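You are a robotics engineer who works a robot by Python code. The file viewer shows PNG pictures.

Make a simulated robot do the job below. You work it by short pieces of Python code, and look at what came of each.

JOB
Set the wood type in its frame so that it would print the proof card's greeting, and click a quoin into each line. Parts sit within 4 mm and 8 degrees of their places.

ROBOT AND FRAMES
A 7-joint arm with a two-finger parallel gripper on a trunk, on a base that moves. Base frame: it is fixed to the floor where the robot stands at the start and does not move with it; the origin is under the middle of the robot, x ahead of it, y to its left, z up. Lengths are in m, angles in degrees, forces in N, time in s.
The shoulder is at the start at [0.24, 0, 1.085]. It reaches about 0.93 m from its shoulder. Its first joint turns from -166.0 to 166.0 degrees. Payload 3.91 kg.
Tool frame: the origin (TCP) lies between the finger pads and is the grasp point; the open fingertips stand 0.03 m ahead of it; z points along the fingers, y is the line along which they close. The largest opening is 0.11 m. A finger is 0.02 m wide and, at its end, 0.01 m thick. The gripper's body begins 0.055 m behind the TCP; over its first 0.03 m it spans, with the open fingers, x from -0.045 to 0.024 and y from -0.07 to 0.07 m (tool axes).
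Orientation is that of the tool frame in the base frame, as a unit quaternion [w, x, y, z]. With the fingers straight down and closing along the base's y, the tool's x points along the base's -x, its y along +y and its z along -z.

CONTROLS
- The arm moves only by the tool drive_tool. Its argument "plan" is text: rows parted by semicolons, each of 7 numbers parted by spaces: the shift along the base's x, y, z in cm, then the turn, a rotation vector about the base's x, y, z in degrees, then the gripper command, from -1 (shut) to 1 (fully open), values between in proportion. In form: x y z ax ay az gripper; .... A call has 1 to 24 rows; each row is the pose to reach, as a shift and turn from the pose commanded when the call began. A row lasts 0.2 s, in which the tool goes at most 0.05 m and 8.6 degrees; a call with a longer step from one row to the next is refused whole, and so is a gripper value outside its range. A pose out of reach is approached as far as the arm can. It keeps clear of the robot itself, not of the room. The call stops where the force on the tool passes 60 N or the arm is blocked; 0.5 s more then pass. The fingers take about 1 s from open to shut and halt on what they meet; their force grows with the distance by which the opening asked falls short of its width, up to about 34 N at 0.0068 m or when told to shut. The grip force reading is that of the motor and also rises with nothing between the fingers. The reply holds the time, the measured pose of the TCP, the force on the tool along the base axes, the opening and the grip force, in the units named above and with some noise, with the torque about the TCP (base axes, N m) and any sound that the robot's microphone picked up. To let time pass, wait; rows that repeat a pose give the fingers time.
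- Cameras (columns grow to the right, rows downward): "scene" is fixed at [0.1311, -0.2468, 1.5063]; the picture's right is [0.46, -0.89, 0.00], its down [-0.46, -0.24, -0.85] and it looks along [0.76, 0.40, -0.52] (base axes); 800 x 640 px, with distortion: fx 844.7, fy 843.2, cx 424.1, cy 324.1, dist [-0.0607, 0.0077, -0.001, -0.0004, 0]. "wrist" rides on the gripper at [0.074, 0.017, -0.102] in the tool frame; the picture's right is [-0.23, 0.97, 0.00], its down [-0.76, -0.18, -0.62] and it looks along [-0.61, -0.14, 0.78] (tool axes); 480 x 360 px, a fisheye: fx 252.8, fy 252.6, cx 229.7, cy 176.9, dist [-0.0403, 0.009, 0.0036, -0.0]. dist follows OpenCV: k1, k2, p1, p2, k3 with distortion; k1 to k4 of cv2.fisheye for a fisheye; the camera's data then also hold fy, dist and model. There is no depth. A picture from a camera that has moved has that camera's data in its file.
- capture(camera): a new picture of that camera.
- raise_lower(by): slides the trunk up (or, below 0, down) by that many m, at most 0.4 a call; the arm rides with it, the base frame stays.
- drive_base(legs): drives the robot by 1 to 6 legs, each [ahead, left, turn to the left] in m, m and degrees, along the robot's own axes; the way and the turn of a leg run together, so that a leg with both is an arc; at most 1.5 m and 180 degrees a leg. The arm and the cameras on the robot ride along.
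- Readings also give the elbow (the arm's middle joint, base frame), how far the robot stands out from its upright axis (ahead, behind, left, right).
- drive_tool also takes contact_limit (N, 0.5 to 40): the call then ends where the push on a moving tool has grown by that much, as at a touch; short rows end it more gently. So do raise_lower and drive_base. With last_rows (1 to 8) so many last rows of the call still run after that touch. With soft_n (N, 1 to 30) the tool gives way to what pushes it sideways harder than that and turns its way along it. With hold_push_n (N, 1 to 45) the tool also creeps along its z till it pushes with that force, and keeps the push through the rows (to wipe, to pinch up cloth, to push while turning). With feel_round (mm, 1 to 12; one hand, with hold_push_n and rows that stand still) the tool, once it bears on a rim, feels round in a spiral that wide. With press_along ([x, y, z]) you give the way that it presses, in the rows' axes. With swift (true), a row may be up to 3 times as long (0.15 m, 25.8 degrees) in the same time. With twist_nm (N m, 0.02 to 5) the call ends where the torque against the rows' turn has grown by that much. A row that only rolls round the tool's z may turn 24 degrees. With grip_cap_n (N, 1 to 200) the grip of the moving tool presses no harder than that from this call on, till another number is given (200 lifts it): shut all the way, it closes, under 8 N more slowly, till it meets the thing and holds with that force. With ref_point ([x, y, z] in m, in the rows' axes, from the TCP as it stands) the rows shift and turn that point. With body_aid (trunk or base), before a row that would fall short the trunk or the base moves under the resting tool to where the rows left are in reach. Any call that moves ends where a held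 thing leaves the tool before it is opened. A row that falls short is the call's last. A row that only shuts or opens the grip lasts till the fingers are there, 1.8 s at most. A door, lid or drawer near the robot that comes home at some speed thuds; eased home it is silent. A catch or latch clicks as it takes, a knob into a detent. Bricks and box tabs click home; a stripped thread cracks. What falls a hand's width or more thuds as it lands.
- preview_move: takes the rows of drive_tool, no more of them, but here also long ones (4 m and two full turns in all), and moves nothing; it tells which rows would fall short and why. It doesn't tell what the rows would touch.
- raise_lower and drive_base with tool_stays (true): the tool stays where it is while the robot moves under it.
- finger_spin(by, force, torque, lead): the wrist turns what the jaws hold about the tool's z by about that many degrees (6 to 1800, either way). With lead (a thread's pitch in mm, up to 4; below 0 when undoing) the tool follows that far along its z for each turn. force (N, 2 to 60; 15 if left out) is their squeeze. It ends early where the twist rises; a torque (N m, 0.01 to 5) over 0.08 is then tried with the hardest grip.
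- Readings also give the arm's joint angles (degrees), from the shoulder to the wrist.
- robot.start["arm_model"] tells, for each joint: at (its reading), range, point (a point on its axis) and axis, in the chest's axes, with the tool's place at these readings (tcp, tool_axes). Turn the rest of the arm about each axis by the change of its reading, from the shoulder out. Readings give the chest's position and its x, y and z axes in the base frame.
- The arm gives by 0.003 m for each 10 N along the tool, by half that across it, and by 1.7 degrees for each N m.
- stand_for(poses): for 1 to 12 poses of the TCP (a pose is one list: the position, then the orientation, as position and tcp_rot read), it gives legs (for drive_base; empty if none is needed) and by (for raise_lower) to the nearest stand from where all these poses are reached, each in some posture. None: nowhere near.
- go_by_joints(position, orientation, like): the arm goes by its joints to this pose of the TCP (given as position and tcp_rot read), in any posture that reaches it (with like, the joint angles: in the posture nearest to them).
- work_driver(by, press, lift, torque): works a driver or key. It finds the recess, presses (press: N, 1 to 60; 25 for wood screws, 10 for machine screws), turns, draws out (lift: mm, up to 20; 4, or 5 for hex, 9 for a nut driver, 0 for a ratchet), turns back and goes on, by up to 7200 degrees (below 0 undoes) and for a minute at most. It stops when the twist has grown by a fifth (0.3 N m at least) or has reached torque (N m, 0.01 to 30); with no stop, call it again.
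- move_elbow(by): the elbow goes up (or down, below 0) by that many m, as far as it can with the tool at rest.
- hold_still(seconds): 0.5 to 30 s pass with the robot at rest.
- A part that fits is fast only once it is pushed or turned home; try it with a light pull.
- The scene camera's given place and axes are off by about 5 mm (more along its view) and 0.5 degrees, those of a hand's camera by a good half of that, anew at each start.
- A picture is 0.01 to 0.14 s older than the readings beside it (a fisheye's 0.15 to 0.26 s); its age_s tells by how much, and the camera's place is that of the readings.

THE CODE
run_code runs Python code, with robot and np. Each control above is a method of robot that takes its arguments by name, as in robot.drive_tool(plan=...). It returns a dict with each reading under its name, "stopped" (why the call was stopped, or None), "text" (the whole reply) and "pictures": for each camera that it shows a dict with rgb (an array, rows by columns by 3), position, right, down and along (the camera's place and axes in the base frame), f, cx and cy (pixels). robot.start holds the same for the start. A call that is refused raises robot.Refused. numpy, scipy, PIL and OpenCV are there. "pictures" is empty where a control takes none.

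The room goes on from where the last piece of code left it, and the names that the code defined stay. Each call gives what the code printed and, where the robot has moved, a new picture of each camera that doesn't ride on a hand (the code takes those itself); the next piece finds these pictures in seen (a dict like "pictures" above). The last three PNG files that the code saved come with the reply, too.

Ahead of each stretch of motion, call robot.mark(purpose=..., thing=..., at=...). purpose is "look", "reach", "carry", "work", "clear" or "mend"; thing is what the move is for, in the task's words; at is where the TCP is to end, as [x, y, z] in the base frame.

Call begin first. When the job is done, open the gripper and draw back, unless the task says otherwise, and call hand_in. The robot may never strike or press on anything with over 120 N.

Request:
begin()

```text
The code runs in /workdir/runs/start0.
clock: 0.0
position: [0.2713, 0.4839, 1.1453]
tcp_rot: [0.0, 0.0, 1.0, 0.0]
ft_force: [-0.4, -0.1, 0.9]
moment: [0.03, 0.03, -0.01]
opening: 0.1101
grip_force: 0.1
joint angles: [-35.2, 113.9, -72.6, 91.5, -64.7, 105.2, -46.2]
elbow: [0.4846, 0.2144, 1.2419]
trunk travel left (down, up): [-0.6, 0.082]
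robot x, y, heading: [-0.0008, 0.0021, -0.1]
stands out: [0.558, 0.34, 0.555, 0.34]
chest position: [0.1402, -0.0008, 1.0847]
chest axes: [[1.0, 0.0, 0.0], [0.0, 1.0, 0.0], [0.0, 0.0, 1.0]]
at 0 s; pictures: scene
```

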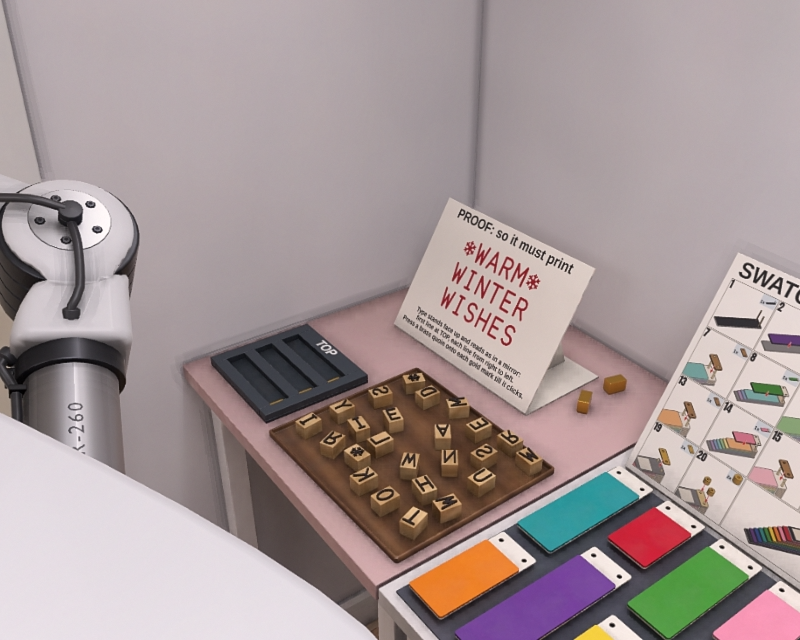

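```python
import cv2, json
from PIL import Image
print(robot.start.keys())
for k,v in robot.start.items():
    if k!='pictures': print(k, v)
p=robot.start['pictures']['scene']
print({k:v for k,v in p.items() if k!='rgb'})
im=p['rgb']
Image.fromarray(im[300:580,170:660]).resize((490*3,280*3),Image.LANCZOS).save('a.png')
Image.fromarray(im[180:430,380:660]).resize((280*4,250*4),Image.LANCZOS).save('b.png')
w=robot.capture(camera='wrist')
print(w.keys())
pw=w['pictures']['wrist']
print({k:v for k,v in pw.items() if k!='rgb'})
Image.fromarray(pw['rgb']).resize((960,720),Image.LANCZOS).save('c.png')
```

```text
dict_keys(['stopped', 'text', 'clock', 'position', 'tcp_rot', 'ft_force', 'moment', 'opening', 'grip_force', 'joint angles', 'elbow', 'trunk travel left (down, up)', 'robot x, y, heading', 'stands out', 'chest position', 'chest axes', 'pictures', 'arm_model'])
stopped None
text clock: 0.0
position: [0.2713, 0.4839, 1.1453]
tcp_rot: [0.0, 0.0, 1.0, 0.0]
ft_force: [-0.4, -0.1, 0.9]
moment: [0.03, 0.03, -0.01]
opening: 0.1101
grip_force: 0.1
joint angles: [-35.2, 113.9, -72.6, 91.5, -64.7, 105.2, -46.2]
elbow: [0.4846, 0.2144, 1.2419]
trunk travel left (down, up): [-0.6, 0.082]
robot x, y, heading: [-0.0008, 0.0021, -0.1]
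stands out: [0.558, 0.34, 0.555, 0.34]
chest position: [0.1402, -0.0008, 1.0847]
chest axes: [[1.0, 0.0, 0.0], [0.0, 1.0, 0.0], [0.0, 0.0, 1.0]]
clock 0.0
position [0.2713, 0.4839, 1.1453]
tcp_rot [0.0, 0.0, 1.0, 0.0]
ft_force [-0.4, -0.1, 0.9]
moment [0.03, 0.03, -0.01]
opening 0.1101
grip_force 0.1
joint angles [-35.2, 113.9, -72.6, 91.5, -64.7, 105.2, -46.2]
elbow [0.4846, 0.2144, 1.2419]
trunk travel left (down, up) [-0.6, 0.082]
robot x, y, heading [-0.0008, 0.0021, -0.1]
stands out [0.558, 0.34, 0.555, 0.34]
chest position [0.1402, -0.0008, 1.0847]
chest axes [[1.0, 0.0, 0.0], [0.0, 1.0, 0.0], [0.0, 0.0, 1.0]]
arm_model {'at': [-35.23, 113.91, -72.6, 91.46, -64.68, 105.22, -46.17], 'range': [[-164.0, 164.0], [-66.0, 124.0], [-147.0, 147.0], [2.0, 147.0], [-164.0, 164.0], [-115.0, 115.0], [-172.0, 172.0]], 'point': [[0.1, 0.0, 0.1], [0.1, 0.0, 0.0], [0.1806, 0.057, 0.0438], [0.3459, 0.2149, 0.1556], [0.2947, 0.3143, 0.2004], [0.131, 0.4846, 0.2648], [0.131, 0.4846, 0.1948]], 'axis': [[0.0, 0.0, -1.0], [0.5769, -0.8168, 0.0], [0.7467, 0.5274, 0.4053], [-0.1434, -0.4674, 0.8723], [-0.6684, 0.6958, 0.263], [-0.7211, -0.6929, 0.0005], [-0.0006, -0.0001, -1.0]], 'slides': [False, False, False, False, False, False, False], 'tcp': [0.1309, 0.4846, 0.0598], 'tool_axes': [[-1.0, -0.0005, 0.0006], [-0.0005, 1.0, -0.0001], [-0.0006, -0.0001, -1.0]]}
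{'position': array([ 0.1311, -0.2468,  1.5063]), 'right': array([ 0.4637, -0.886 ,  0.    ]), 'down': array([-0.4613, -0.2414, -0.8538]), 'along': array([ 0.7564,  0.3959, -0.5206]), 'f': 844.7, 'cx': 424.1, 'cy': 324.1, 'fy': 843.2, 'dist': array([-0.0607,  0.0077, -0.001 , -0.0004,  0.    ]), 'model': 'radial', 'age_s': 0.075}
dict_keys(['stopped', 'text', 'taken', 'pictures'])
{'position': array([0.1979, 0.5015, 1.2487]), 'right': array([ 0.2253,  0.9743, -0.0011]), 'down': array([ 0.7619, -0.1754,  0.6235]), 'along': array([ 0.6073, -0.1412, -0.7818]), 'f': 252.8, 'cx': 229.7, 'cy': 176.9, 'fy': 252.6, 'dist': array([-0.0403,  0.009 ,  0.0036, -0.    ]), 'model': 'fisheye', 'age_s': 0.199}
at 0 s; pictures: a.png, b.png, c.png
```

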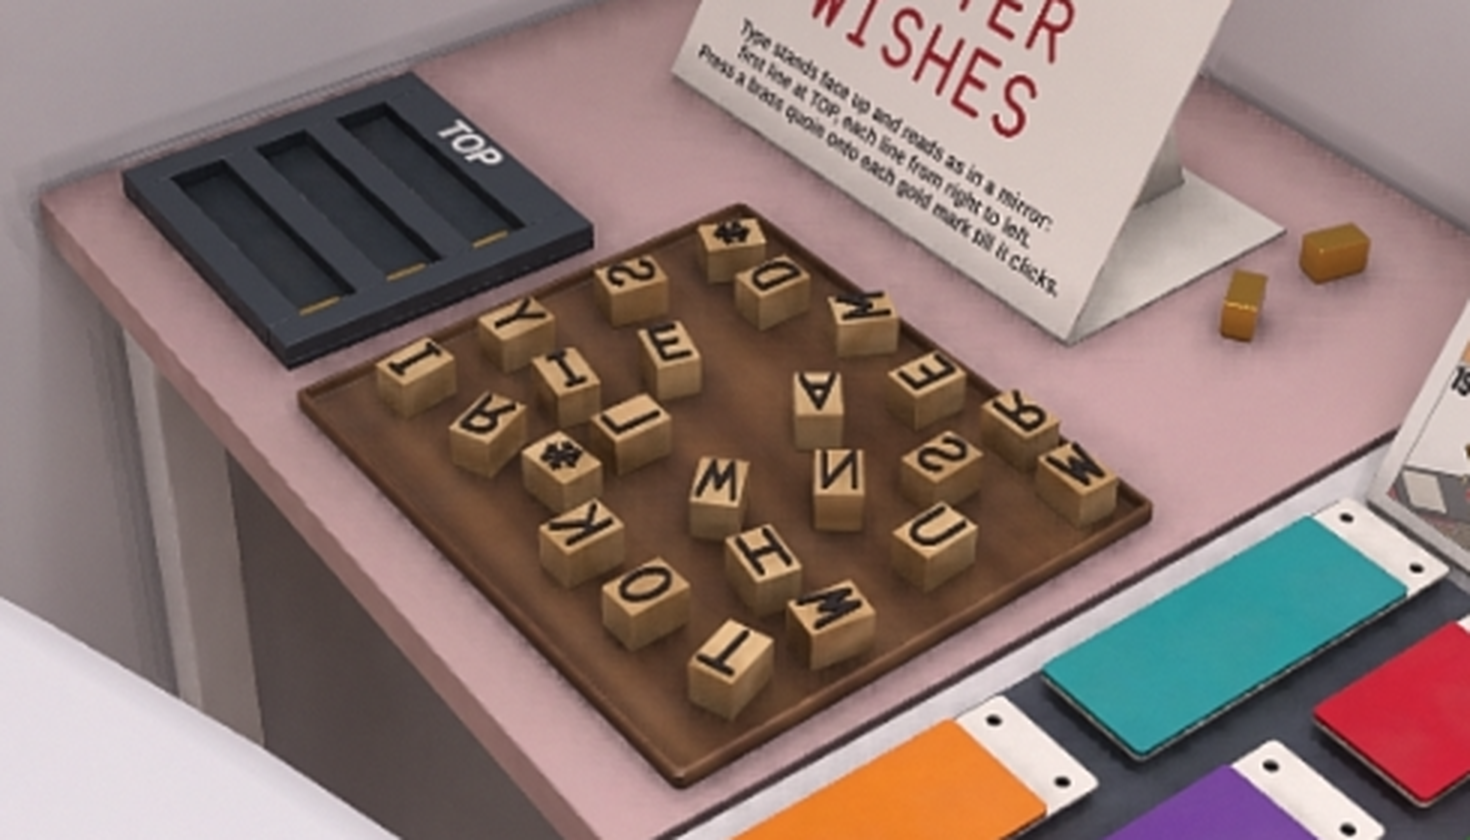

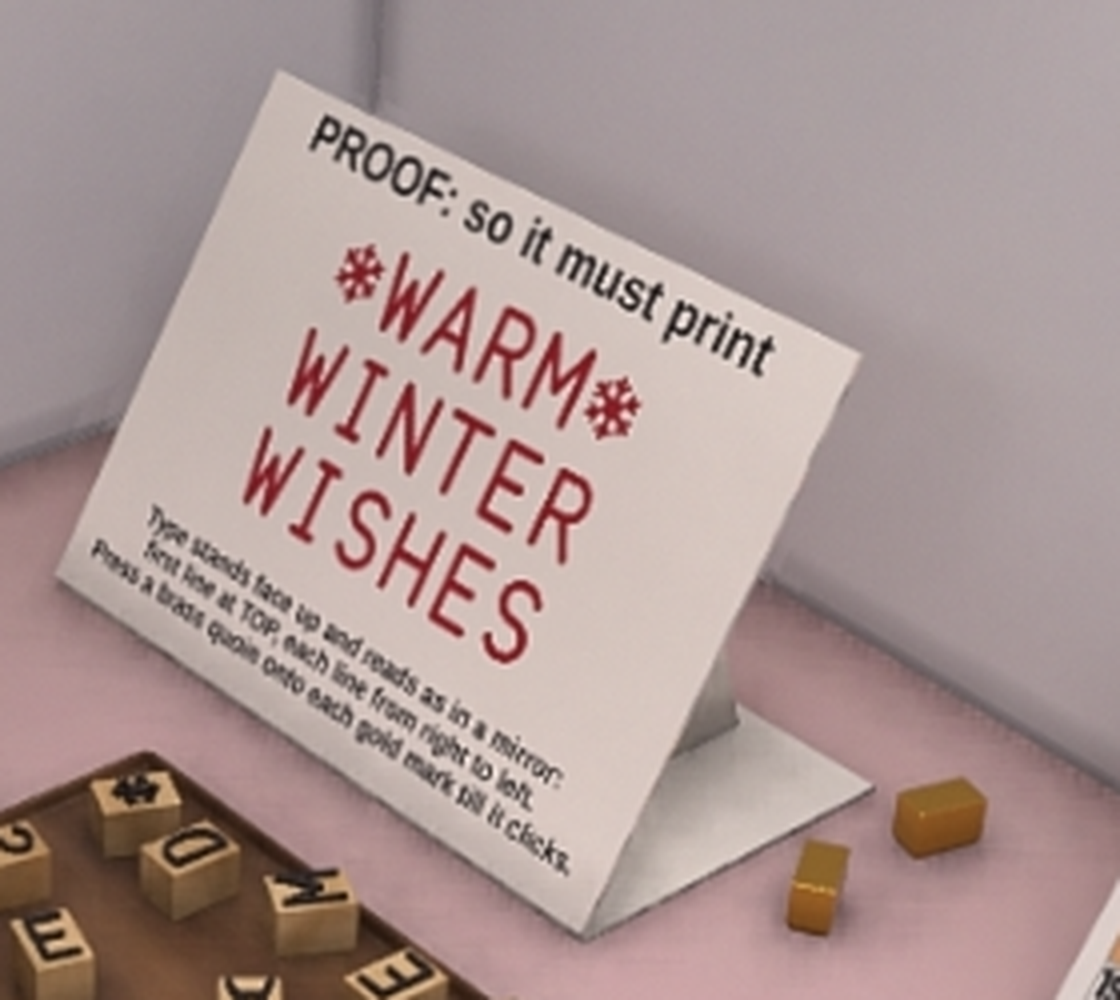

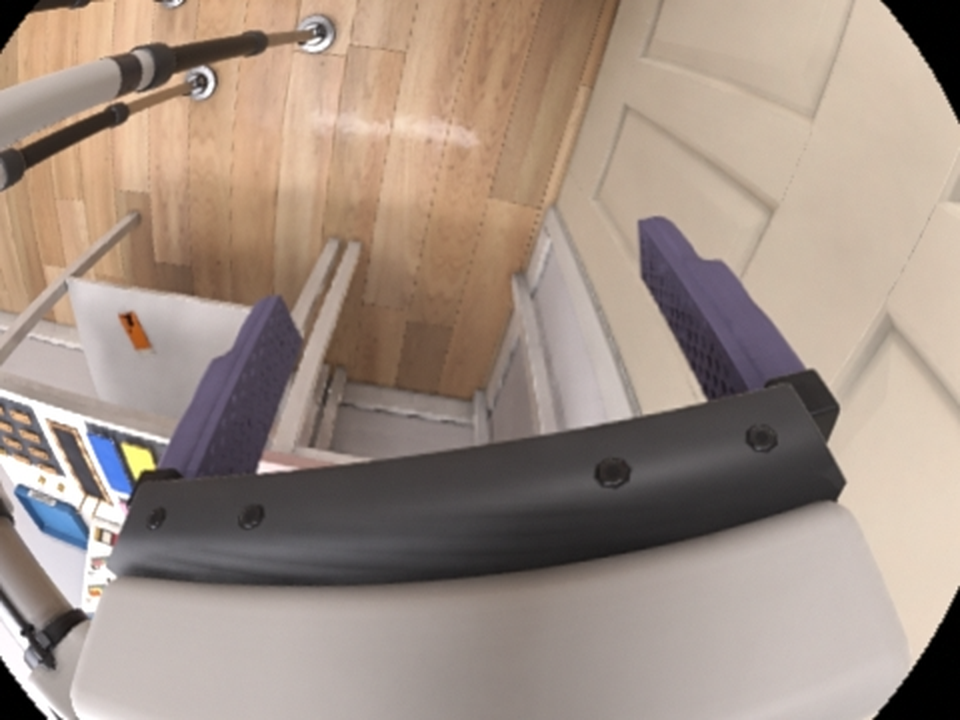

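```python
from scipy.spatial.transform import Rotation as Rot
def Kof(p): return np.array([[p['f'],0,p['cx']],[0,p['fy'],p['cy']],[0,0,1.]])
def Rof(p): return np.array([p['right'],p['down'],p['along']]).T
def rays(p,uv):
    uv=np.array(uv,float).reshape(-1,1,2)
    if p['model']=='fisheye':
        n=cv2.fisheye.undistortPoints(uv,Kof(p),np.array(p['dist'],float)[:4])
    else:
        n=cv2.undistortPoints(uv,Kof(p),np.array(p['dist'],float))
    n=n.reshape(-1,2)
    d=np.c_[n,np.ones(len(n))]@Rof(p).T
    return d/np.linalg.norm(d,axis=1)[:,None]
def onz(p,uv,z):
    d=rays(p,uv); o=np.array(p['position'])
    return o+d*((z-o[2])/d[:,2])[:,None]
def proj(p,X):
    X=np.array(X,float).reshape(-1,3)
    c=(X-np.array(p['position']))@Rof(p)
    if p['model']=='fisheye':
        r=np.hypot(c[:,0],c[:,1]); th=np.arctan2(r,c[:,2]); k=p['dist']
        td=th*(1+k[0]*th**2+k[1]*th**4+k[2]*th**6+k[3]*th**8)
        s=td/np.maximum(r,1e-12)
        return np.c_[p['cx']+p['f']*c[:,0]*s,p['cy']+p['fy']*c[:,1]*s]
    x=c[:,0]/c[:,2]; y=c[:,1]/c[:,2]; k1,k2,p1,p2,k3=p['dist']; r2=x*x+y*y
    f=1+k1*r2+k2*r2**2+k3*r2**3
    return np.c_[p['cx']+p['f']*(x*f+2*p1*x*y+p2*(r2+2*x*x)),p['cy']+p['fy']*(y*f+p1*(r2+2*y*y)+2*p2*x*y)]
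def ortho(p,z,x0,x1,y0,y1,res=0.0005,img=None):
    # picture with +x up and +y left
    xs=np.arange(x1,x0,-res); ys=np.arange(y1,y0,-res)
    X,Y=np.meshgrid(xs,ys,indexing='ij')
    uv=proj(p,np.c_[X.ravel(),Y.ravel(),np.full(X.size,z)]).astype(np.float32)
    return cv2.remap(p['rgb'] if img is None else img,uv[:,0].reshape(X.shape),uv[:,1].reshape(X.shape),cv2.INTER_CUBIC)
S0=p
pts={'tabFL':(183,364),'tabFR':(378,585),'frA':(211,358),'frB':(307,324),'frC':(367,376),'frD':(265,417),'trA':(270,432),'trB':(417,368),'trC':(554,469),'trD':(397,559),'q1':(584,403),'q2':(615,383),'cardL':(394,324),'cardR':(526,414)}
for z in (0.75,0.8,0.85,0.9):
    print(z,{k:onz(S0,v,z)[0,:2].round(3).tolist() for k,v in pts.items()})
# table front edge in wrist pic
print(rays(pw,[(135,228),(165,229)]), pw['position'])
for z in (0.75,0.8,0.85,0.9): print(z,onz(pw,[(132,228),(165,230)],z))
# average several scene pictures
ims=[robot.capture(camera='scene')['pictures']['scene']['rgb'].astype(float) for i in range(8)]
S0=dict(S0); S0['rgb']=np.mean(ims,0).astype(np.uint8)
Image.fromarray(S0['rgb'][300:580,170:660]).resize((490*3,280*3),Image.LANCZOS).save('a.png')
```

```text
0.75 {'tabFL': [0.942, 0.614], 'tabFR': [0.696, 0.108], 'frA': [0.976, 0.585], 'frB': [1.137, 0.507], 'frC': [1.05, 0.335], 'frD': [0.891, 0.413], 'trA': [0.866, 0.386], 'trB': [1.106, 0.276], 'trC': [0.979, -0.001], 'trD': [0.741, 0.108], 'q1': [1.14, 0.011], 'q2': [1.211, -0.015], 'cardL': [1.206, 0.374], 'cardR': [1.074, 0.078]}
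0.8 {'tabFL': [0.888, 0.557], 'tabFR': [0.658, 0.085], 'frA': [0.92, 0.53], 'frB': [1.07, 0.457], 'frC': [0.989, 0.297], 'frD': [0.841, 0.369], 'trA': [0.817, 0.344], 'trB': [1.042, 0.242], 'trC': [0.923, -0.017], 'trD': [0.7, 0.085], 'q1': [1.073, -0.006], 'q2': [1.14, -0.03], 'cardL': [1.135, 0.333], 'cardR': [1.012, 0.057]}
0.85 {'tabFL': [0.834, 0.5], 'tabFR': [0.621, 0.061], 'frA': [0.865, 0.475], 'frB': [1.004, 0.407], 'frC': [0.929, 0.258], 'frD': [0.79, 0.326], 'trA': [0.769, 0.302], 'trB': [0.977, 0.207], 'trC': [0.866, -0.033], 'trD': [0.66, 0.061], 'q1': [1.006, -0.023], 'q2': [1.069, -0.046], 'cardL': [1.064, 0.292], 'cardR': [0.95, 0.035]}
0.9 {'tabFL': [0.781, 0.443], 'tabFR': [0.584, 0.038], 'frA': [0.809, 0.42], 'frB': [0.937, 0.358], 'frC': [0.868, 0.22], 'frD': [0.74, 0.282], 'trA': [0.72, 0.26], 'trB': [0.913, 0.172], 'trC': [0.81, -0.049], 'trD': [0.62, 0.038], 'q1': [0.94, -0.04], 'q2': [0.997, -0.061], 'cardL': [0.993, 0.251], 'cardR': [0.887, 0.014]}
[[ 0.62045498 -0.51951773 -0.58748357]
 [ 0.67264586 -0.41517499 -0.61251716]] [0.1979 0.5015 1.2487]
0.75 [[0.72300499 0.04926505 0.75      ]
 [0.75030305 0.16136574 0.75      ]]
0.8 [[0.67035761 0.09460643 0.8       ]
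 [0.69491875 0.19546784 0.8       ]]
0.85 [[0.61771023 0.13994781 0.85      ]
 [0.63953444 0.22956993 0.85      ]]
0.9 [[0.56506285 0.1852892  0.9       ]
 [0.58415014 0.26367202 0.9       ]]
at 0 s; pictures: a.png
```

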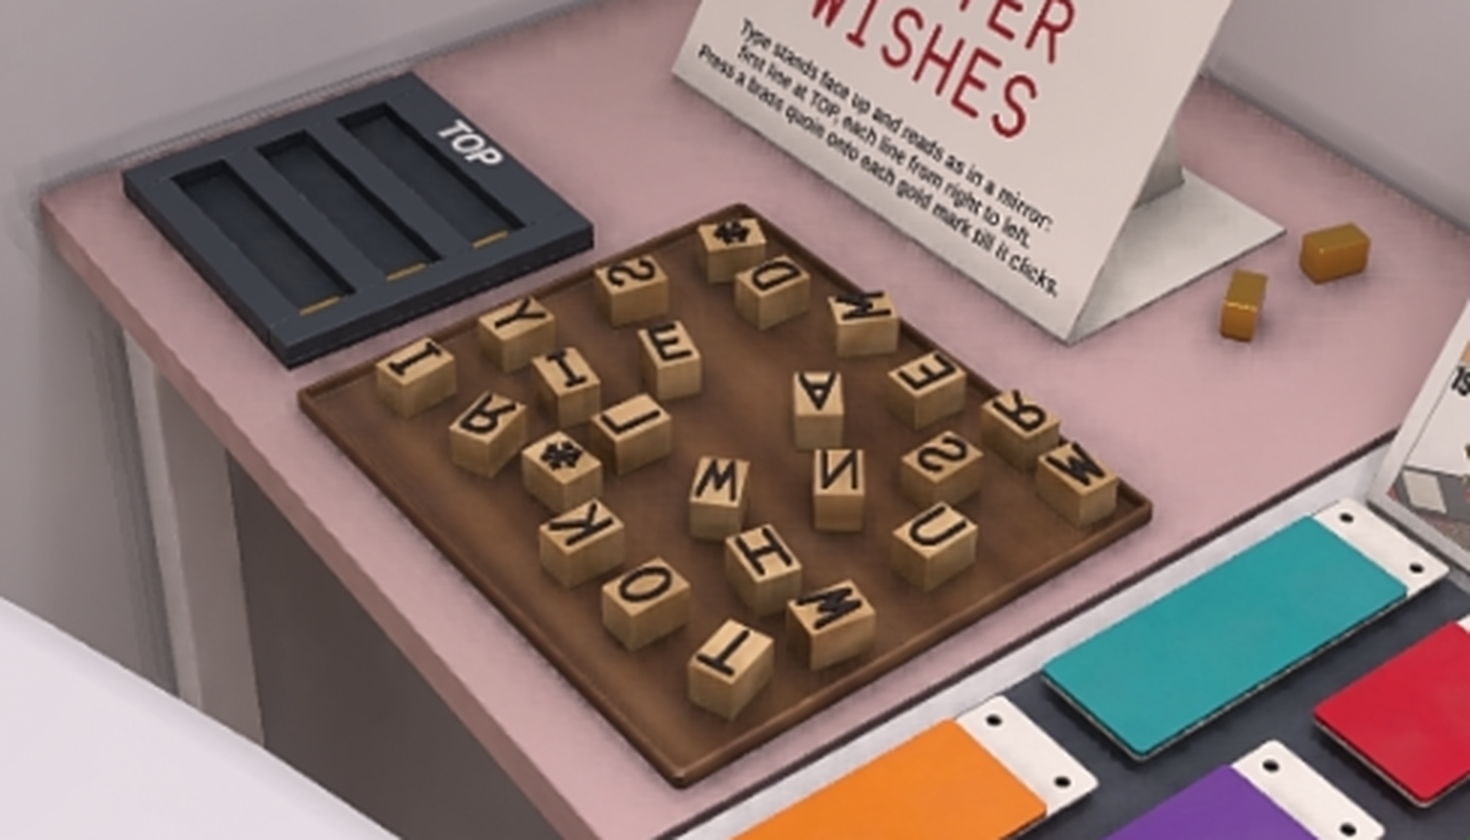

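```python
TH=np.radians(-26.0)
V=np.array([np.cos(TH),np.sin(TH),0]); U=np.array([-np.sin(TH),np.cos(TH),0])
def uv2w(u,v,z): return u*U+v*V+np.array([0,0,z])
def w2uv(X):
    X=np.array(X); return np.stack([X@U,X@V,X[...,2]],-1)
def orthoT(p,z,u0,u1,v0,v1,res=0.0005,grid=None):
    vs=np.arange(v1,v0,-res); us=np.arange(u1,u0,-res)
    Vv,Uu=np.meshgrid(vs,us,indexing='ij')
    X=Uu.ravel()[:,None]*U+Vv.ravel()[:,None]*V+np.array([0,0,z])
    q=proj(p,X).astype(np.float32)
    o=cv2.remap(p['rgb'],q[:,0].reshape(Uu.shape),q[:,1].reshape(Uu.shape),cv2.INTER_CUBIC)
    if grid:
        o=o.copy()
        for u in np.arange(np.ceil(u0/grid)*grid,u1,grid):
            c=int(round((u1-u)/res)); cv2.line(o,(c,0),(c,12),(255,255,0),1); cv2.putText(o,'%.2f'%u,(c+2,22),0,0.4,(255,255,0),1)
        for v in np.arange(np.ceil(v0/grid)*grid,v1,grid):
            r=int(round((v1-v)/res)); cv2.line(o,(0,r),(12,r),(255,255,0),1); cv2.putText(o,'%.2f'%v,(14,r+4),0,0.4,(255,255,0),1)
    return o
Image.fromarray(orthoT(S0,0.83,0.33,0.92,0.5,1.1,0.0005,0.05)).save('a.png')
Image.fromarray(orthoT(pw,0.0,-1.2,1.3,-0.8,1.4,0.003,0.2)).save('b.png')
print(w2uv(onz(pw,[(158,17),(100,41),(85,0),(275,105),(305,0),(242,200),(67,108),(168,122)],0)).round(3))
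print(onz(pw,[(158,17),(100,41),(85,0)],0))
```

```text
[[ 0.205  0.05   0.   ]
 [-0.102  0.198  0.   ]
 [-0.222 -0.034  0.   ]
 [ 0.885  0.396  0.   ]
 [ 0.867 -0.197  0.   ]
 [ 0.888  1.107  0.   ]
 [-0.337  0.626  0.   ]
 [ 0.337  0.624  0.   ]]
[[ 0.13483117  0.16197908  0.        ]
 [ 0.13368942 -0.17820639  0.        ]
 [-0.12746933 -0.18472978  0.        ]]
at 0 s; pictures: a.png, b.png
```

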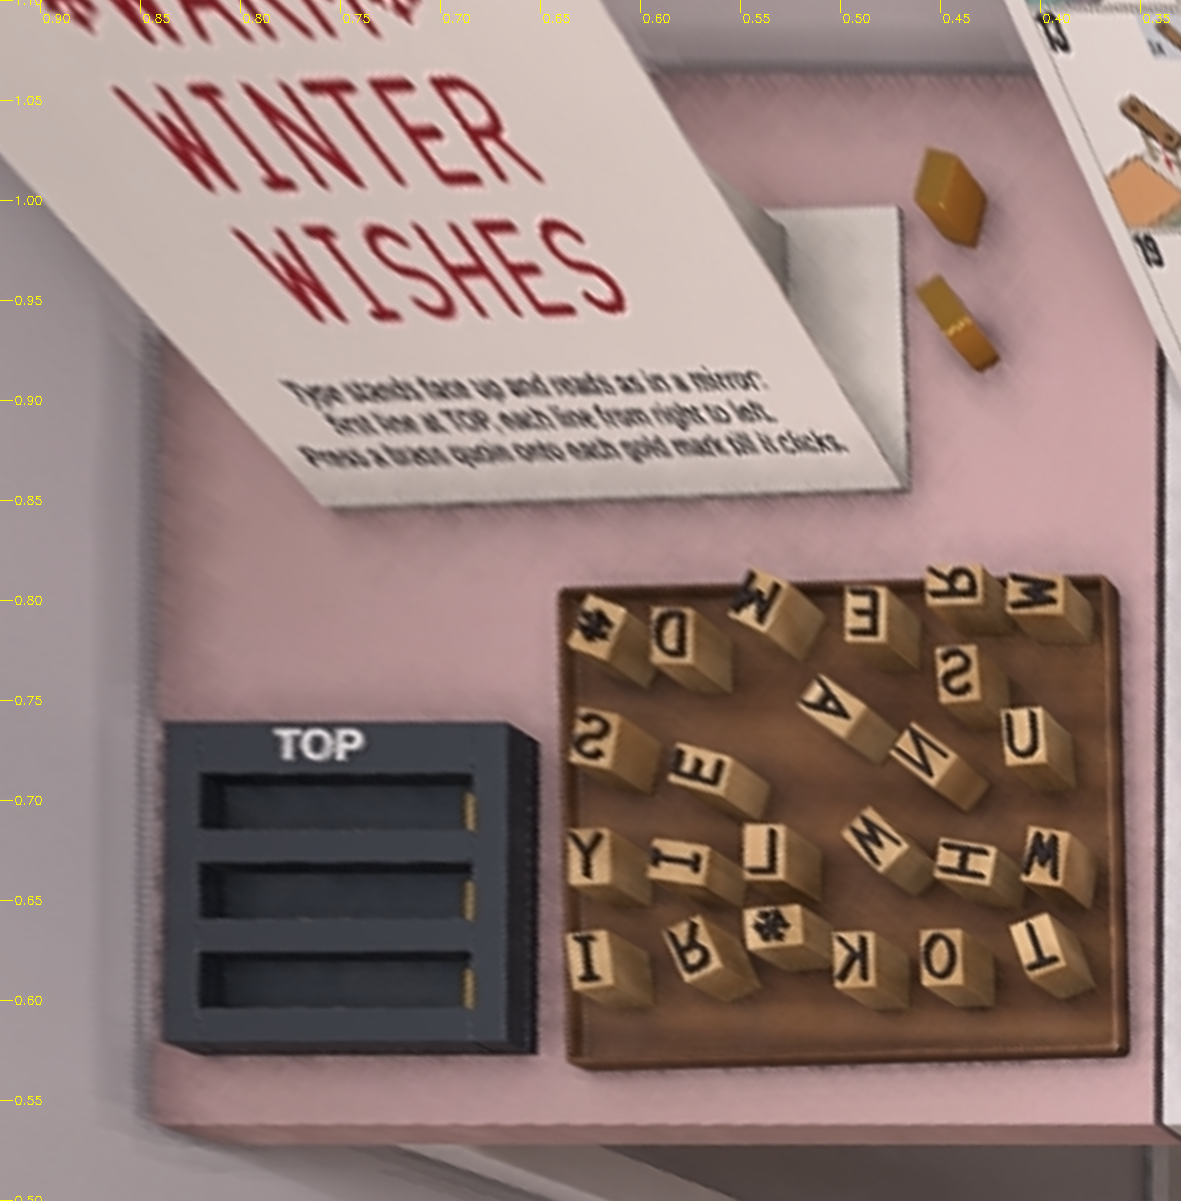

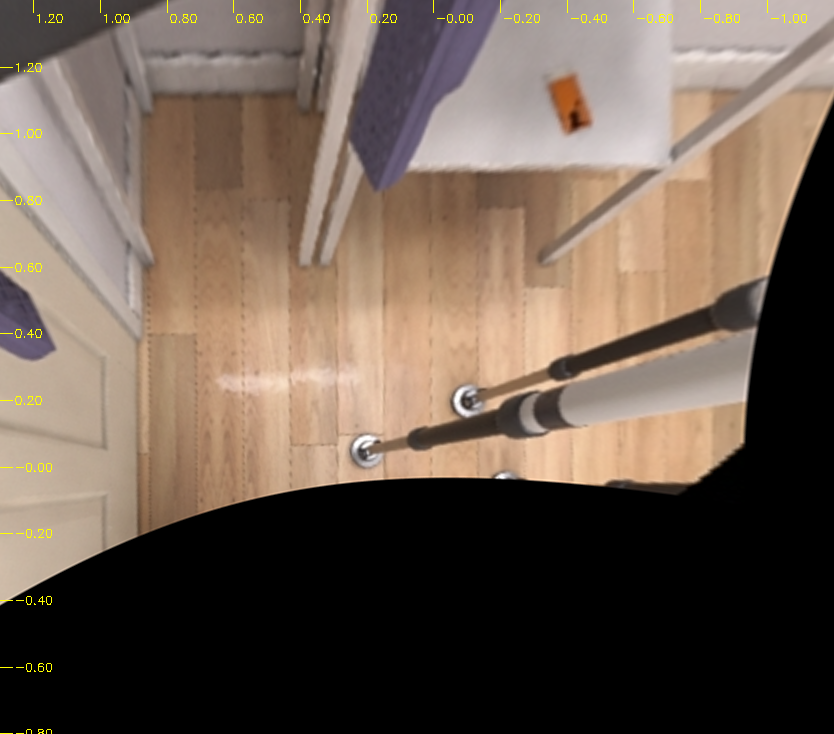

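```python
AM=robot.start['arm_model']
Q0=np.array(AM['at']); RNG=np.array(AM['range']); PT=np.array(AM['point']); AX=np.array(AM['axis']); AX/=np.linalg.norm(AX,axis=1)[:,None]
T0=np.array(AM['tcp']); TA=np.array(AM['tool_axes']).T
def fk(q,chest=np.zeros(3),head=0):
    R=Rot.from_euler('z',head,degrees=True).as_matrix(); t=np.array(chest,float); P=[];A=[]
    for i in range(7):
        P.append(R@PT[i]+t); A.append(R@AX[i])
        Ri=Rot.from_rotvec(AX[i]*np.radians(q[i]-Q0[i])).as_matrix()
        t=t+R@(PT[i]-Ri@PT[i]); R=R@Ri
    return R@T0+t,R@TA,np.array(P),np.array(A)
R0=np.diag([-1.,1,-1])
def Ryaw(y): return Rot.from_euler('z',y,degrees=True).as_matrix()@R0
def quat(R):
    q=Rot.from_matrix(R).as_quat(); return [q[3],q[0],q[1],q[2]]
def Rq(q): return Rot.from_quat([q[1],q[2],q[3],q[0]]).as_matrix()
print(fk(np.zeros(7))[2].round(3), fk(np.zeros(7))[0])
poses=[list(uv2w(u,v,0.86))+quat(Ryaw(y)) for u,v,y in [(0.83,0.72,64),(0.83,0.62,64),(0.70,0.62,64),(0.41,0.63,64),(0.41,0.81,-26),(0.47,1.04,64),(0.47,0.97,64)]]
print(robot.stand_for(poses=[[float(x) for x in p_] for p_ in poses]))
tgt=uv2w(0.53,0.60,1.08)-np.array(robot.start['position'])
print(tgt)
r=robot.preview_move(plan='%f %f %f 0 0 64 0'%tuple(tgt*100)); print(r)
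# card corners: assume plane through bottom edge, top corners above the bottom ones
for nm,bot,top in [('L',(394,324),(450,198)),('R',(526,414),(595,268))]:
    b=w2uv(onz(S0,bot,0.8)[0]); d=w2uv(rays(S0,top)[0]); o=w2uv(S0['position'])
    s=(b[0]-o[0])/d[0]; print(nm,b,o+s*d)
b=w2uv(onz(S0,(628,466),0.81)[0]); d=w2uv(rays(S0,(739,253))[0]); s=(b[0]-o[0])/d[0]; print('swatch',b,o+s*d)
```

```text
[[ 0.1    0.     0.1  ]
 [ 0.1    0.     0.   ]
 [ 0.1    0.    -0.108]
 [ 0.135  0.    -0.36 ]
 [ 0.1    0.    -0.475]
 [ 0.1   -0.    -0.72 ]
 [ 0.1    0.    -0.79 ]] [ 1.00016092e-01  5.32768932e-06 -9.25026389e-01]
{'stopped': None, 'text': 'legs: [[0.3, 0.15, 0.0]]\nby: -0.2', 'legs': [[0.3, 0.15, 0.0]], 'by': -0.2, 'pictures': {}}
[ 0.50031314 -0.27056184 -0.0653    ]
{'stopped': None, 'text': 'would fall short: row 1 (row 1: joint 6, 7 at its end (1 is at the shoulder); short by 0.029 m and 3.0 degrees; another posture of the arm reaches the last pose; with body_aid the robot looks for a place from which the rows are in reach)', 'would fall short': 'row 1 (row 1: joint 6, 7 at its end (1 is at the shoulder); short by 0.029 m and 3.0 degrees; another posture of the arm reaches the last pose; with body_aid the robot looks for a place from which the rows are in reach)', 'pictures': {}}
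L [0.79719266 0.87416347 0.8       ] [0.79719266 0.98432707 0.99030759]
R [0.49475458 0.88476276 0.8       ] [0.49475458 0.99060653 0.99269436]
swatch [0.33014922 0.90591181 0.81      ] [0.33014922 1.05247375 1.06304929]
at 0 s; pictures: scene
```

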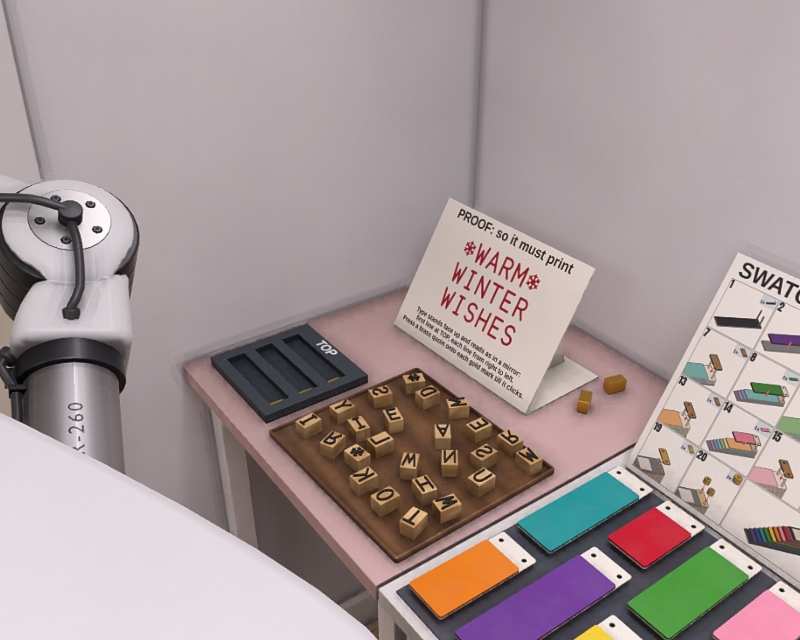

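```python
from scipy.optimize import least_squares
def ik(pos,R,chest,head,q0,ez=None):
    def f(q):
        t,Rr,P,A=fk(q,chest,head)
        e=np.r_[(t-pos)*100,Rot.from_matrix(Rr@R.T).as_rotvec()*20]
        return np.r_[e,(P[3,2]-(ez if ez else P[5,2]))*20]
    s=least_squares(f,q0); t,Rr,P,A=fk(s.x,chest,head)
    return s.x,P[3],s.cost
ch=np.array([0.14,0,1.085])
q,e,c=ik(np.array([0.67,0.04,0.97]),Ryaw(90),ch,0,[50,95,-80,110,100,-90,-30]); print(q.round(1),e.round(3),c); QL=q
ch2=uv2w(0.42,0.05+0.14,1.085)
for u,v,y in [(0.82,0.72,64),(0.82,0.62,64),(0.71,0.62,64),(0.42,0.645,64),(0.42,0.82,64),(0.64,0.81,64),(0.64,0.63,64)]:
    q,e,c=ik(uv2w(u,v,0.86),Ryaw(y),ch2,-26,QL); print((u,v),q.round(0),w2uv(e).round(2),round(c,4))
# joint-space path check of the first move
for s in np.linspace(0,1,9):
    t,Rr,P,A=fk(Q0+(QL-Q0)*s,ch,0); print(round(s,2),w2uv(t).round(2),Rr[:,2].round(2),w2uv(P[3]).round(2),w2uv(P[5]).round(2))
```

```text
[ 54.3 103.9 -84.7 116.1 104.8 -88.6 -27.8] [ 0.472 -0.263  1.175] 9.16213032403931e-28
(0.82, 0.72) [ -2.  87. -89.  83.  87. -90.  -6.] [0.47 0.65 1.07] 0.0
(0.82, 0.62) [ -1.  87. -90. 100.  87. -90.  10.] [0.46 0.65 1.07] 0.0
(0.71, 0.62) [ 17.  87. -91. 116.  87. -90.   9.] [0.35 0.64 1.07] 0.0
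(0.42, 0.645) [ 66.  87. -92. 132.  86. -90. -24.] [0.11 0.47 1.07] 0.0
(0.42, 0.82) [ 49.  87. -90.  97.  87. -90. -42.] [0.17 0.55 1.07] 0.0
(0.64, 0.81) [ 21.  87. -90.  89.  87. -90. -23.] [0.32 0.64 1.07] 0.0
(0.64, 0.63) [ 29.  87. -92. 123.  87. -90.   4.] [0.28 0.62 1.07] 0.0
0.0 [0.55 0.03 1.14] [-0. -0. -1.] [0.41 0.34 1.24] [0.55 0.03 1.35]
0.12 [0.55 0.01 1.15] [-0.51  0.08 -0.86] [0.38 0.4  1.23] [0.58 0.11 1.33]
0.25 [0.57 0.02 1.2 ] [-0.8   0.34 -0.49] [0.34 0.45 1.22] [0.58 0.2  1.3 ]
0.38 [0.64 0.09 1.26] [-0.72  0.69 -0.09] [0.29 0.5  1.22] [0.58 0.28 1.28]
0.5 [0.7  0.23 1.28] [-0.27  0.96  0.1 ] [0.23 0.53 1.21] [0.55 0.36 1.26]
0.62 [0.71 0.4  1.23] [ 0.28  0.96 -0.03] [0.17 0.55 1.2 ] [0.51 0.43 1.24]
0.75 [0.64 0.55 1.13] [ 0.6   0.68 -0.42] [0.1  0.56 1.19] [0.46 0.5  1.22]
0.88 [0.5  0.61 1.02] [ 0.48  0.3  -0.83] [0.04 0.56 1.18] [0.4  0.55 1.19]
1.0 [0.33 0.58 0.97] [-0. -0. -1.] [-0.03  0.54  1.18] [0.33 0.58 1.18]
at 0 s; pictures: none, as the robot has not moved
```

```python
LOG=[]; SHOTS=[]
def show(r,keys=('clock','position','tcp_rot','ft_force','opening','grip_force','joint angles','elbow','robot x, y, heading','chest position')):
    print('stopped:',r['stopped']); print(' | '.join('%s %s'%(k,r.get(k)) for k in keys))
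def shot(tag,n=1):
    ps=[robot.capture(camera='wrist')['pictures']['wrist'] for i in range(n)]
    p=dict(ps[-1]); p['rgb']=np.mean([a['rgb'].astype(float) for a in ps],0).round().astype(np.uint8)
    p['all']=[{k:v for k,v in a.items() if k!='rgb'} for a in ps]
    for k in ('position','right','down','along'): p[k]=np.mean([a[k] for a in ps],0)
    p['tag']=tag; SHOTS.append(p); return p
def save(p,fn,s=2.5):
    a=p['rgb'] if isinstance(p,dict) else p
    Image.fromarray(a).resize((int(a.shape[1]*s),int(a.shape[0]*s)),Image.LANCZOS).save(fn)
robot.mark(purpose='reach',thing='wood type',at=[0.67,0.04,0.97])
r=robot.go_by_joints(position=[0.67,0.04,0.97],orientation=[float(x) for x in quat(Ryaw(90))],like=[float(x) for x in QL])
print(r['text'])
p1=shot('front',4); save(p1,'a.png')
for a in p1['all']: print(a['position'],a['along'],a['right'],a['age_s'])
```

```text
clock: 5.5
position: [0.6696, 0.039, 0.97]
tcp_rot: [0.0, -0.707, 0.707, -0.002]
ft_force: [0.1, -0.1, -0.4]
moment: [-0.01, -0.02, -0.01]
opening: 0.1101
grip_force: 0.0
joint angles: [54.0, 100.9, -83.1, 116.3, 102.7, -91.4, -26.8]
elbow: [0.4764, -0.2647, 1.1629]
trunk travel left (down, up): [-0.6, 0.082]
robot x, y, heading: [-0.0008, 0.0021, -0.1]
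stands out: [0.74, 0.34, 0.34, 0.34]
chest position: [0.1414, -0.0004, 1.0869]
chest axes: [[1.0, 0.0, -0.0001], [0.0, 1.0, 0.0], [0.0001, 0.0, 1.0]]
[ 0.6525 -0.0336  1.0725] [ 0.1421  0.6062 -0.7825] [-9.735e-01  2.288e-01  4.000e-04] 0.195
[ 0.6525 -0.0336  1.0725] [ 0.1421  0.6062 -0.7825] [-9.735e-01  2.288e-01  4.000e-04] 0.195
[ 0.6525 -0.0336  1.0725] [ 0.1421  0.6062 -0.7825] [-9.735e-01  2.288e-01  4.000e-04] 0.195
[ 0.6525 -0.0336  1.0725] [ 0.1421  0.6062 -0.7825] [-9.735e-01  2.288e-01  4.000e-04] 0.195
at 6 s; pictures: scene, a.png
```

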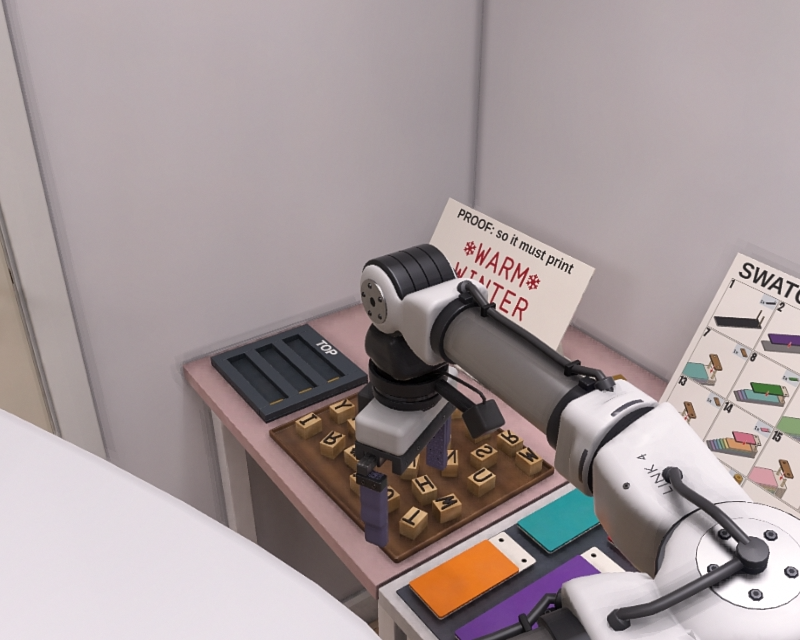

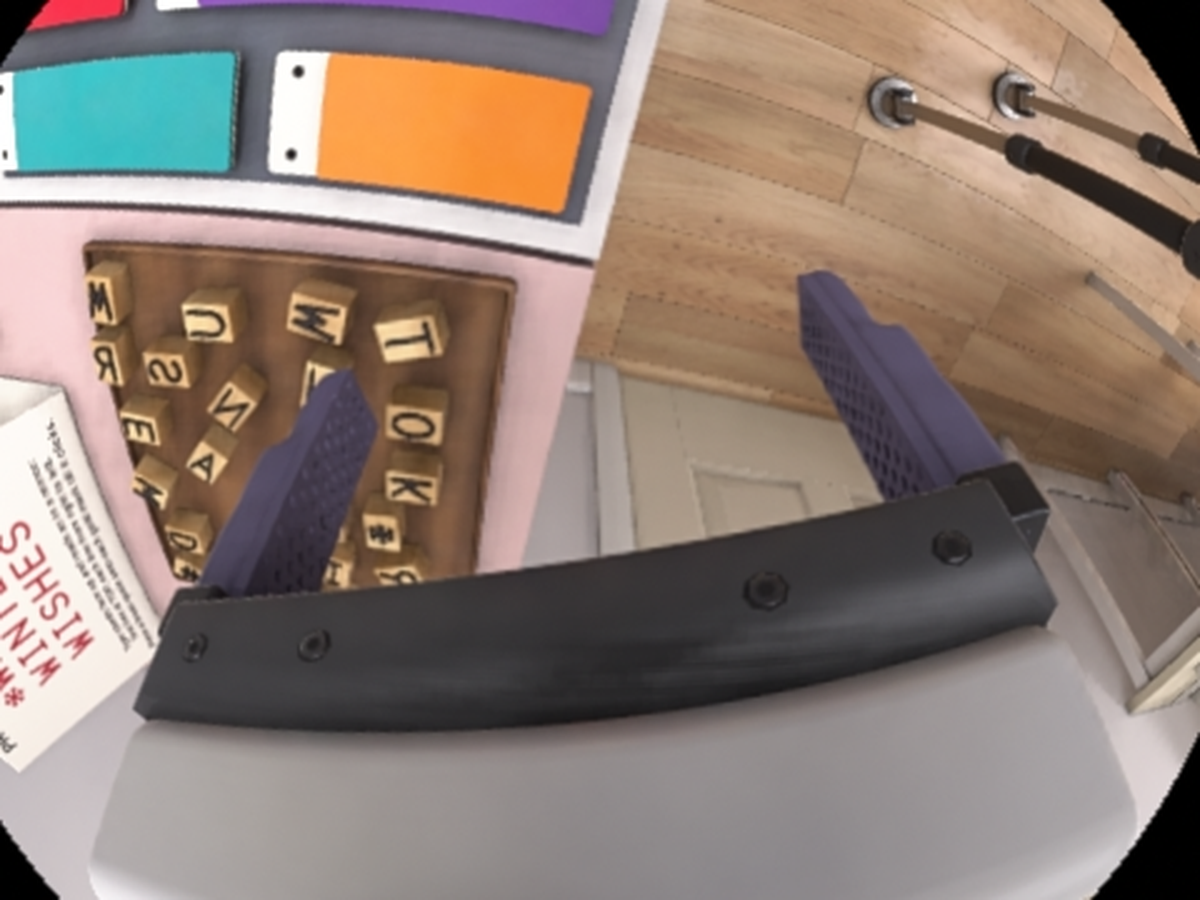

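```python
robot.mark(purpose='reach',thing='wood type',at=[float(x) for x in uv2w(0.46,0.72,0.97)])
r=robot.drive_base(legs=[[0.144,0.402,-26]])
print(r['text']); print(w2uv(r['position']), w2uv(r['robot x, y, heading'][:2]+[0]))
p2=shot('over',6); save(p2,'a.png')
print({k:v for k,v in r['pictures']['scene'].items() if k!='rgb'})
```

```text
clock: 9.2
position: [0.8471, 0.0966, 0.9697]
tcp_rot: [0.0, -0.532, 0.847, -0.001]
ft_force: [-0.5, -0.1, -0.3]
moment: [-0.01, -0.01, 0.03]
opening: 0.1101
grip_force: 0.1
joint angles: [54.0, 100.9, -83.0, 116.3, 102.7, -91.4, -26.8]
elbow: [0.54, -0.093, 1.1597]
trunk travel left (down, up): [-0.602, 0.081]
robot x, y, heading: [0.2259, 0.3485, -25.8]
stands out: [0.74, 0.34, 0.34, 0.34]
chest position: [0.3526, 0.2901, 1.0857]
chest axes: [[0.9014, -0.4331, 0.0], [0.4331, 0.9014, 0.0003], [-0.0002, -0.0002, 1.0]]
[0.4581677  0.71902178 0.9697    ] [0.41225777 0.05026523 0.        ]
Traceback (most recent call last):
  File "code7", line 6, in <module>
    print({k:v for k,v in r['pictures']['scene'].items() if k!='rgb'})
                          ~~~~~~~~~~~~~^^^^^^^^^
KeyError: 'scene'
at 9 s; pictures: scene, a.png
```

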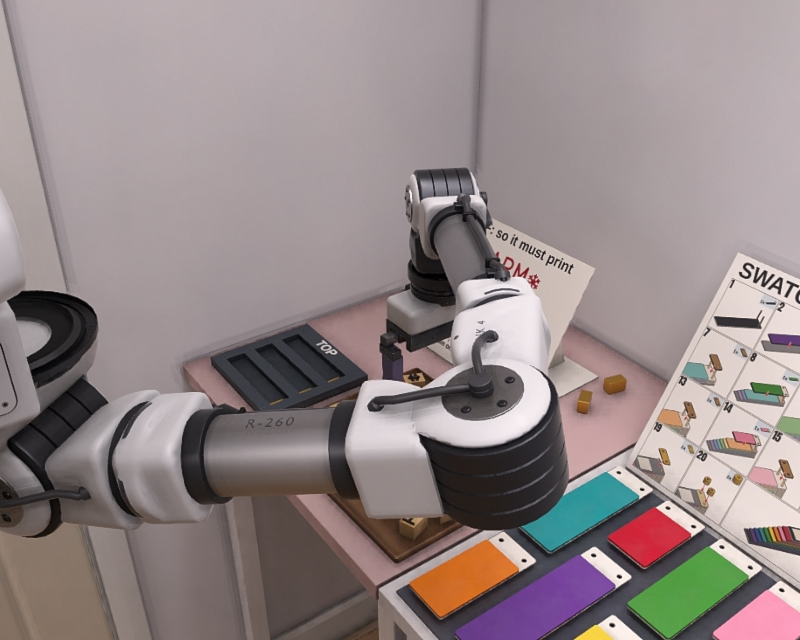

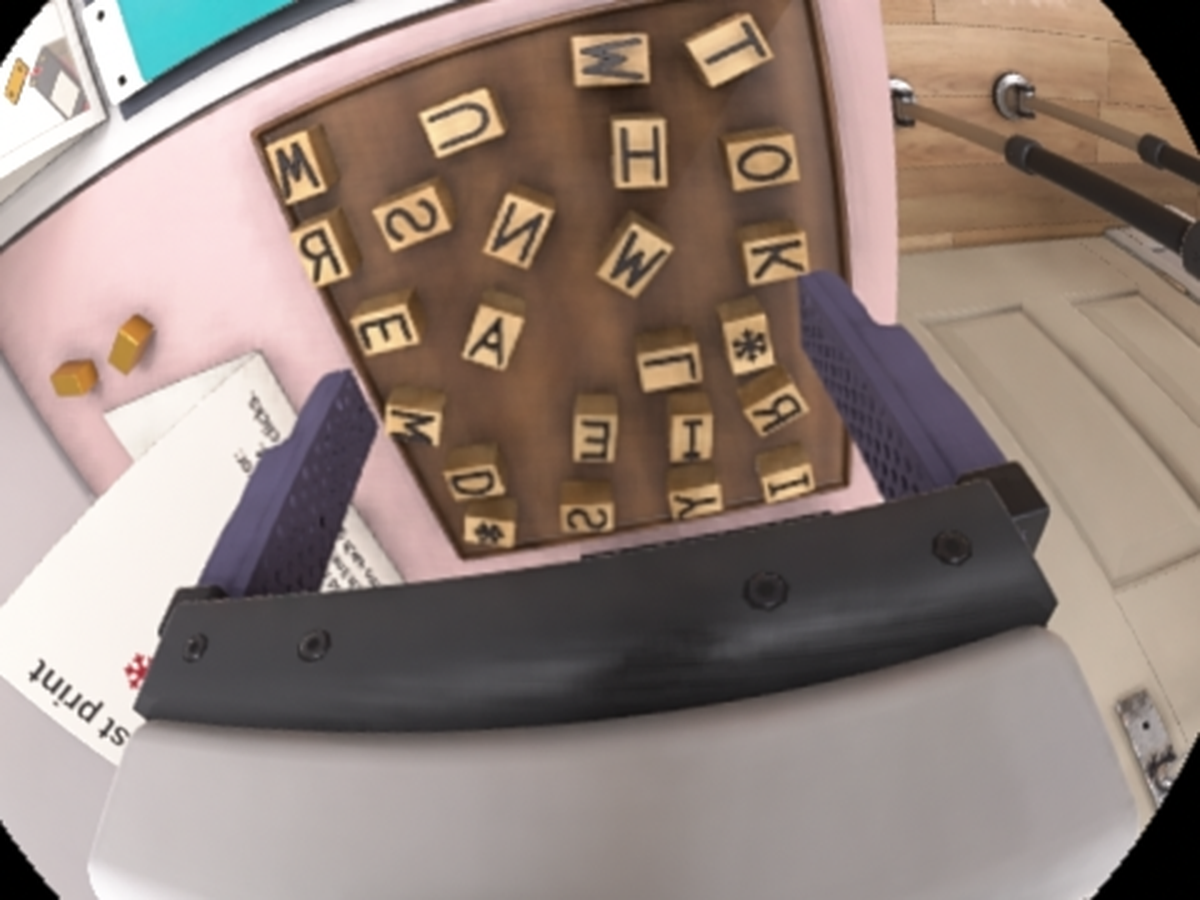

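```python
a=orthoT(p2,0.83,0.36,0.70,0.56,0.86,0.0003,0.05); Image.fromarray(a).save('a.png')
b=orthoT(p1,0.83,0.36,0.70,0.56,0.86,0.0003,0.05); Image.fromarray(b).save('b.png')
c=orthoT(S0,0.83,0.36,0.70,0.56,0.86,0.0003,0.05); Image.fromarray(c).save('c.png')
```

```text
at 9 s; pictures: a.png, b.png, c.png
```

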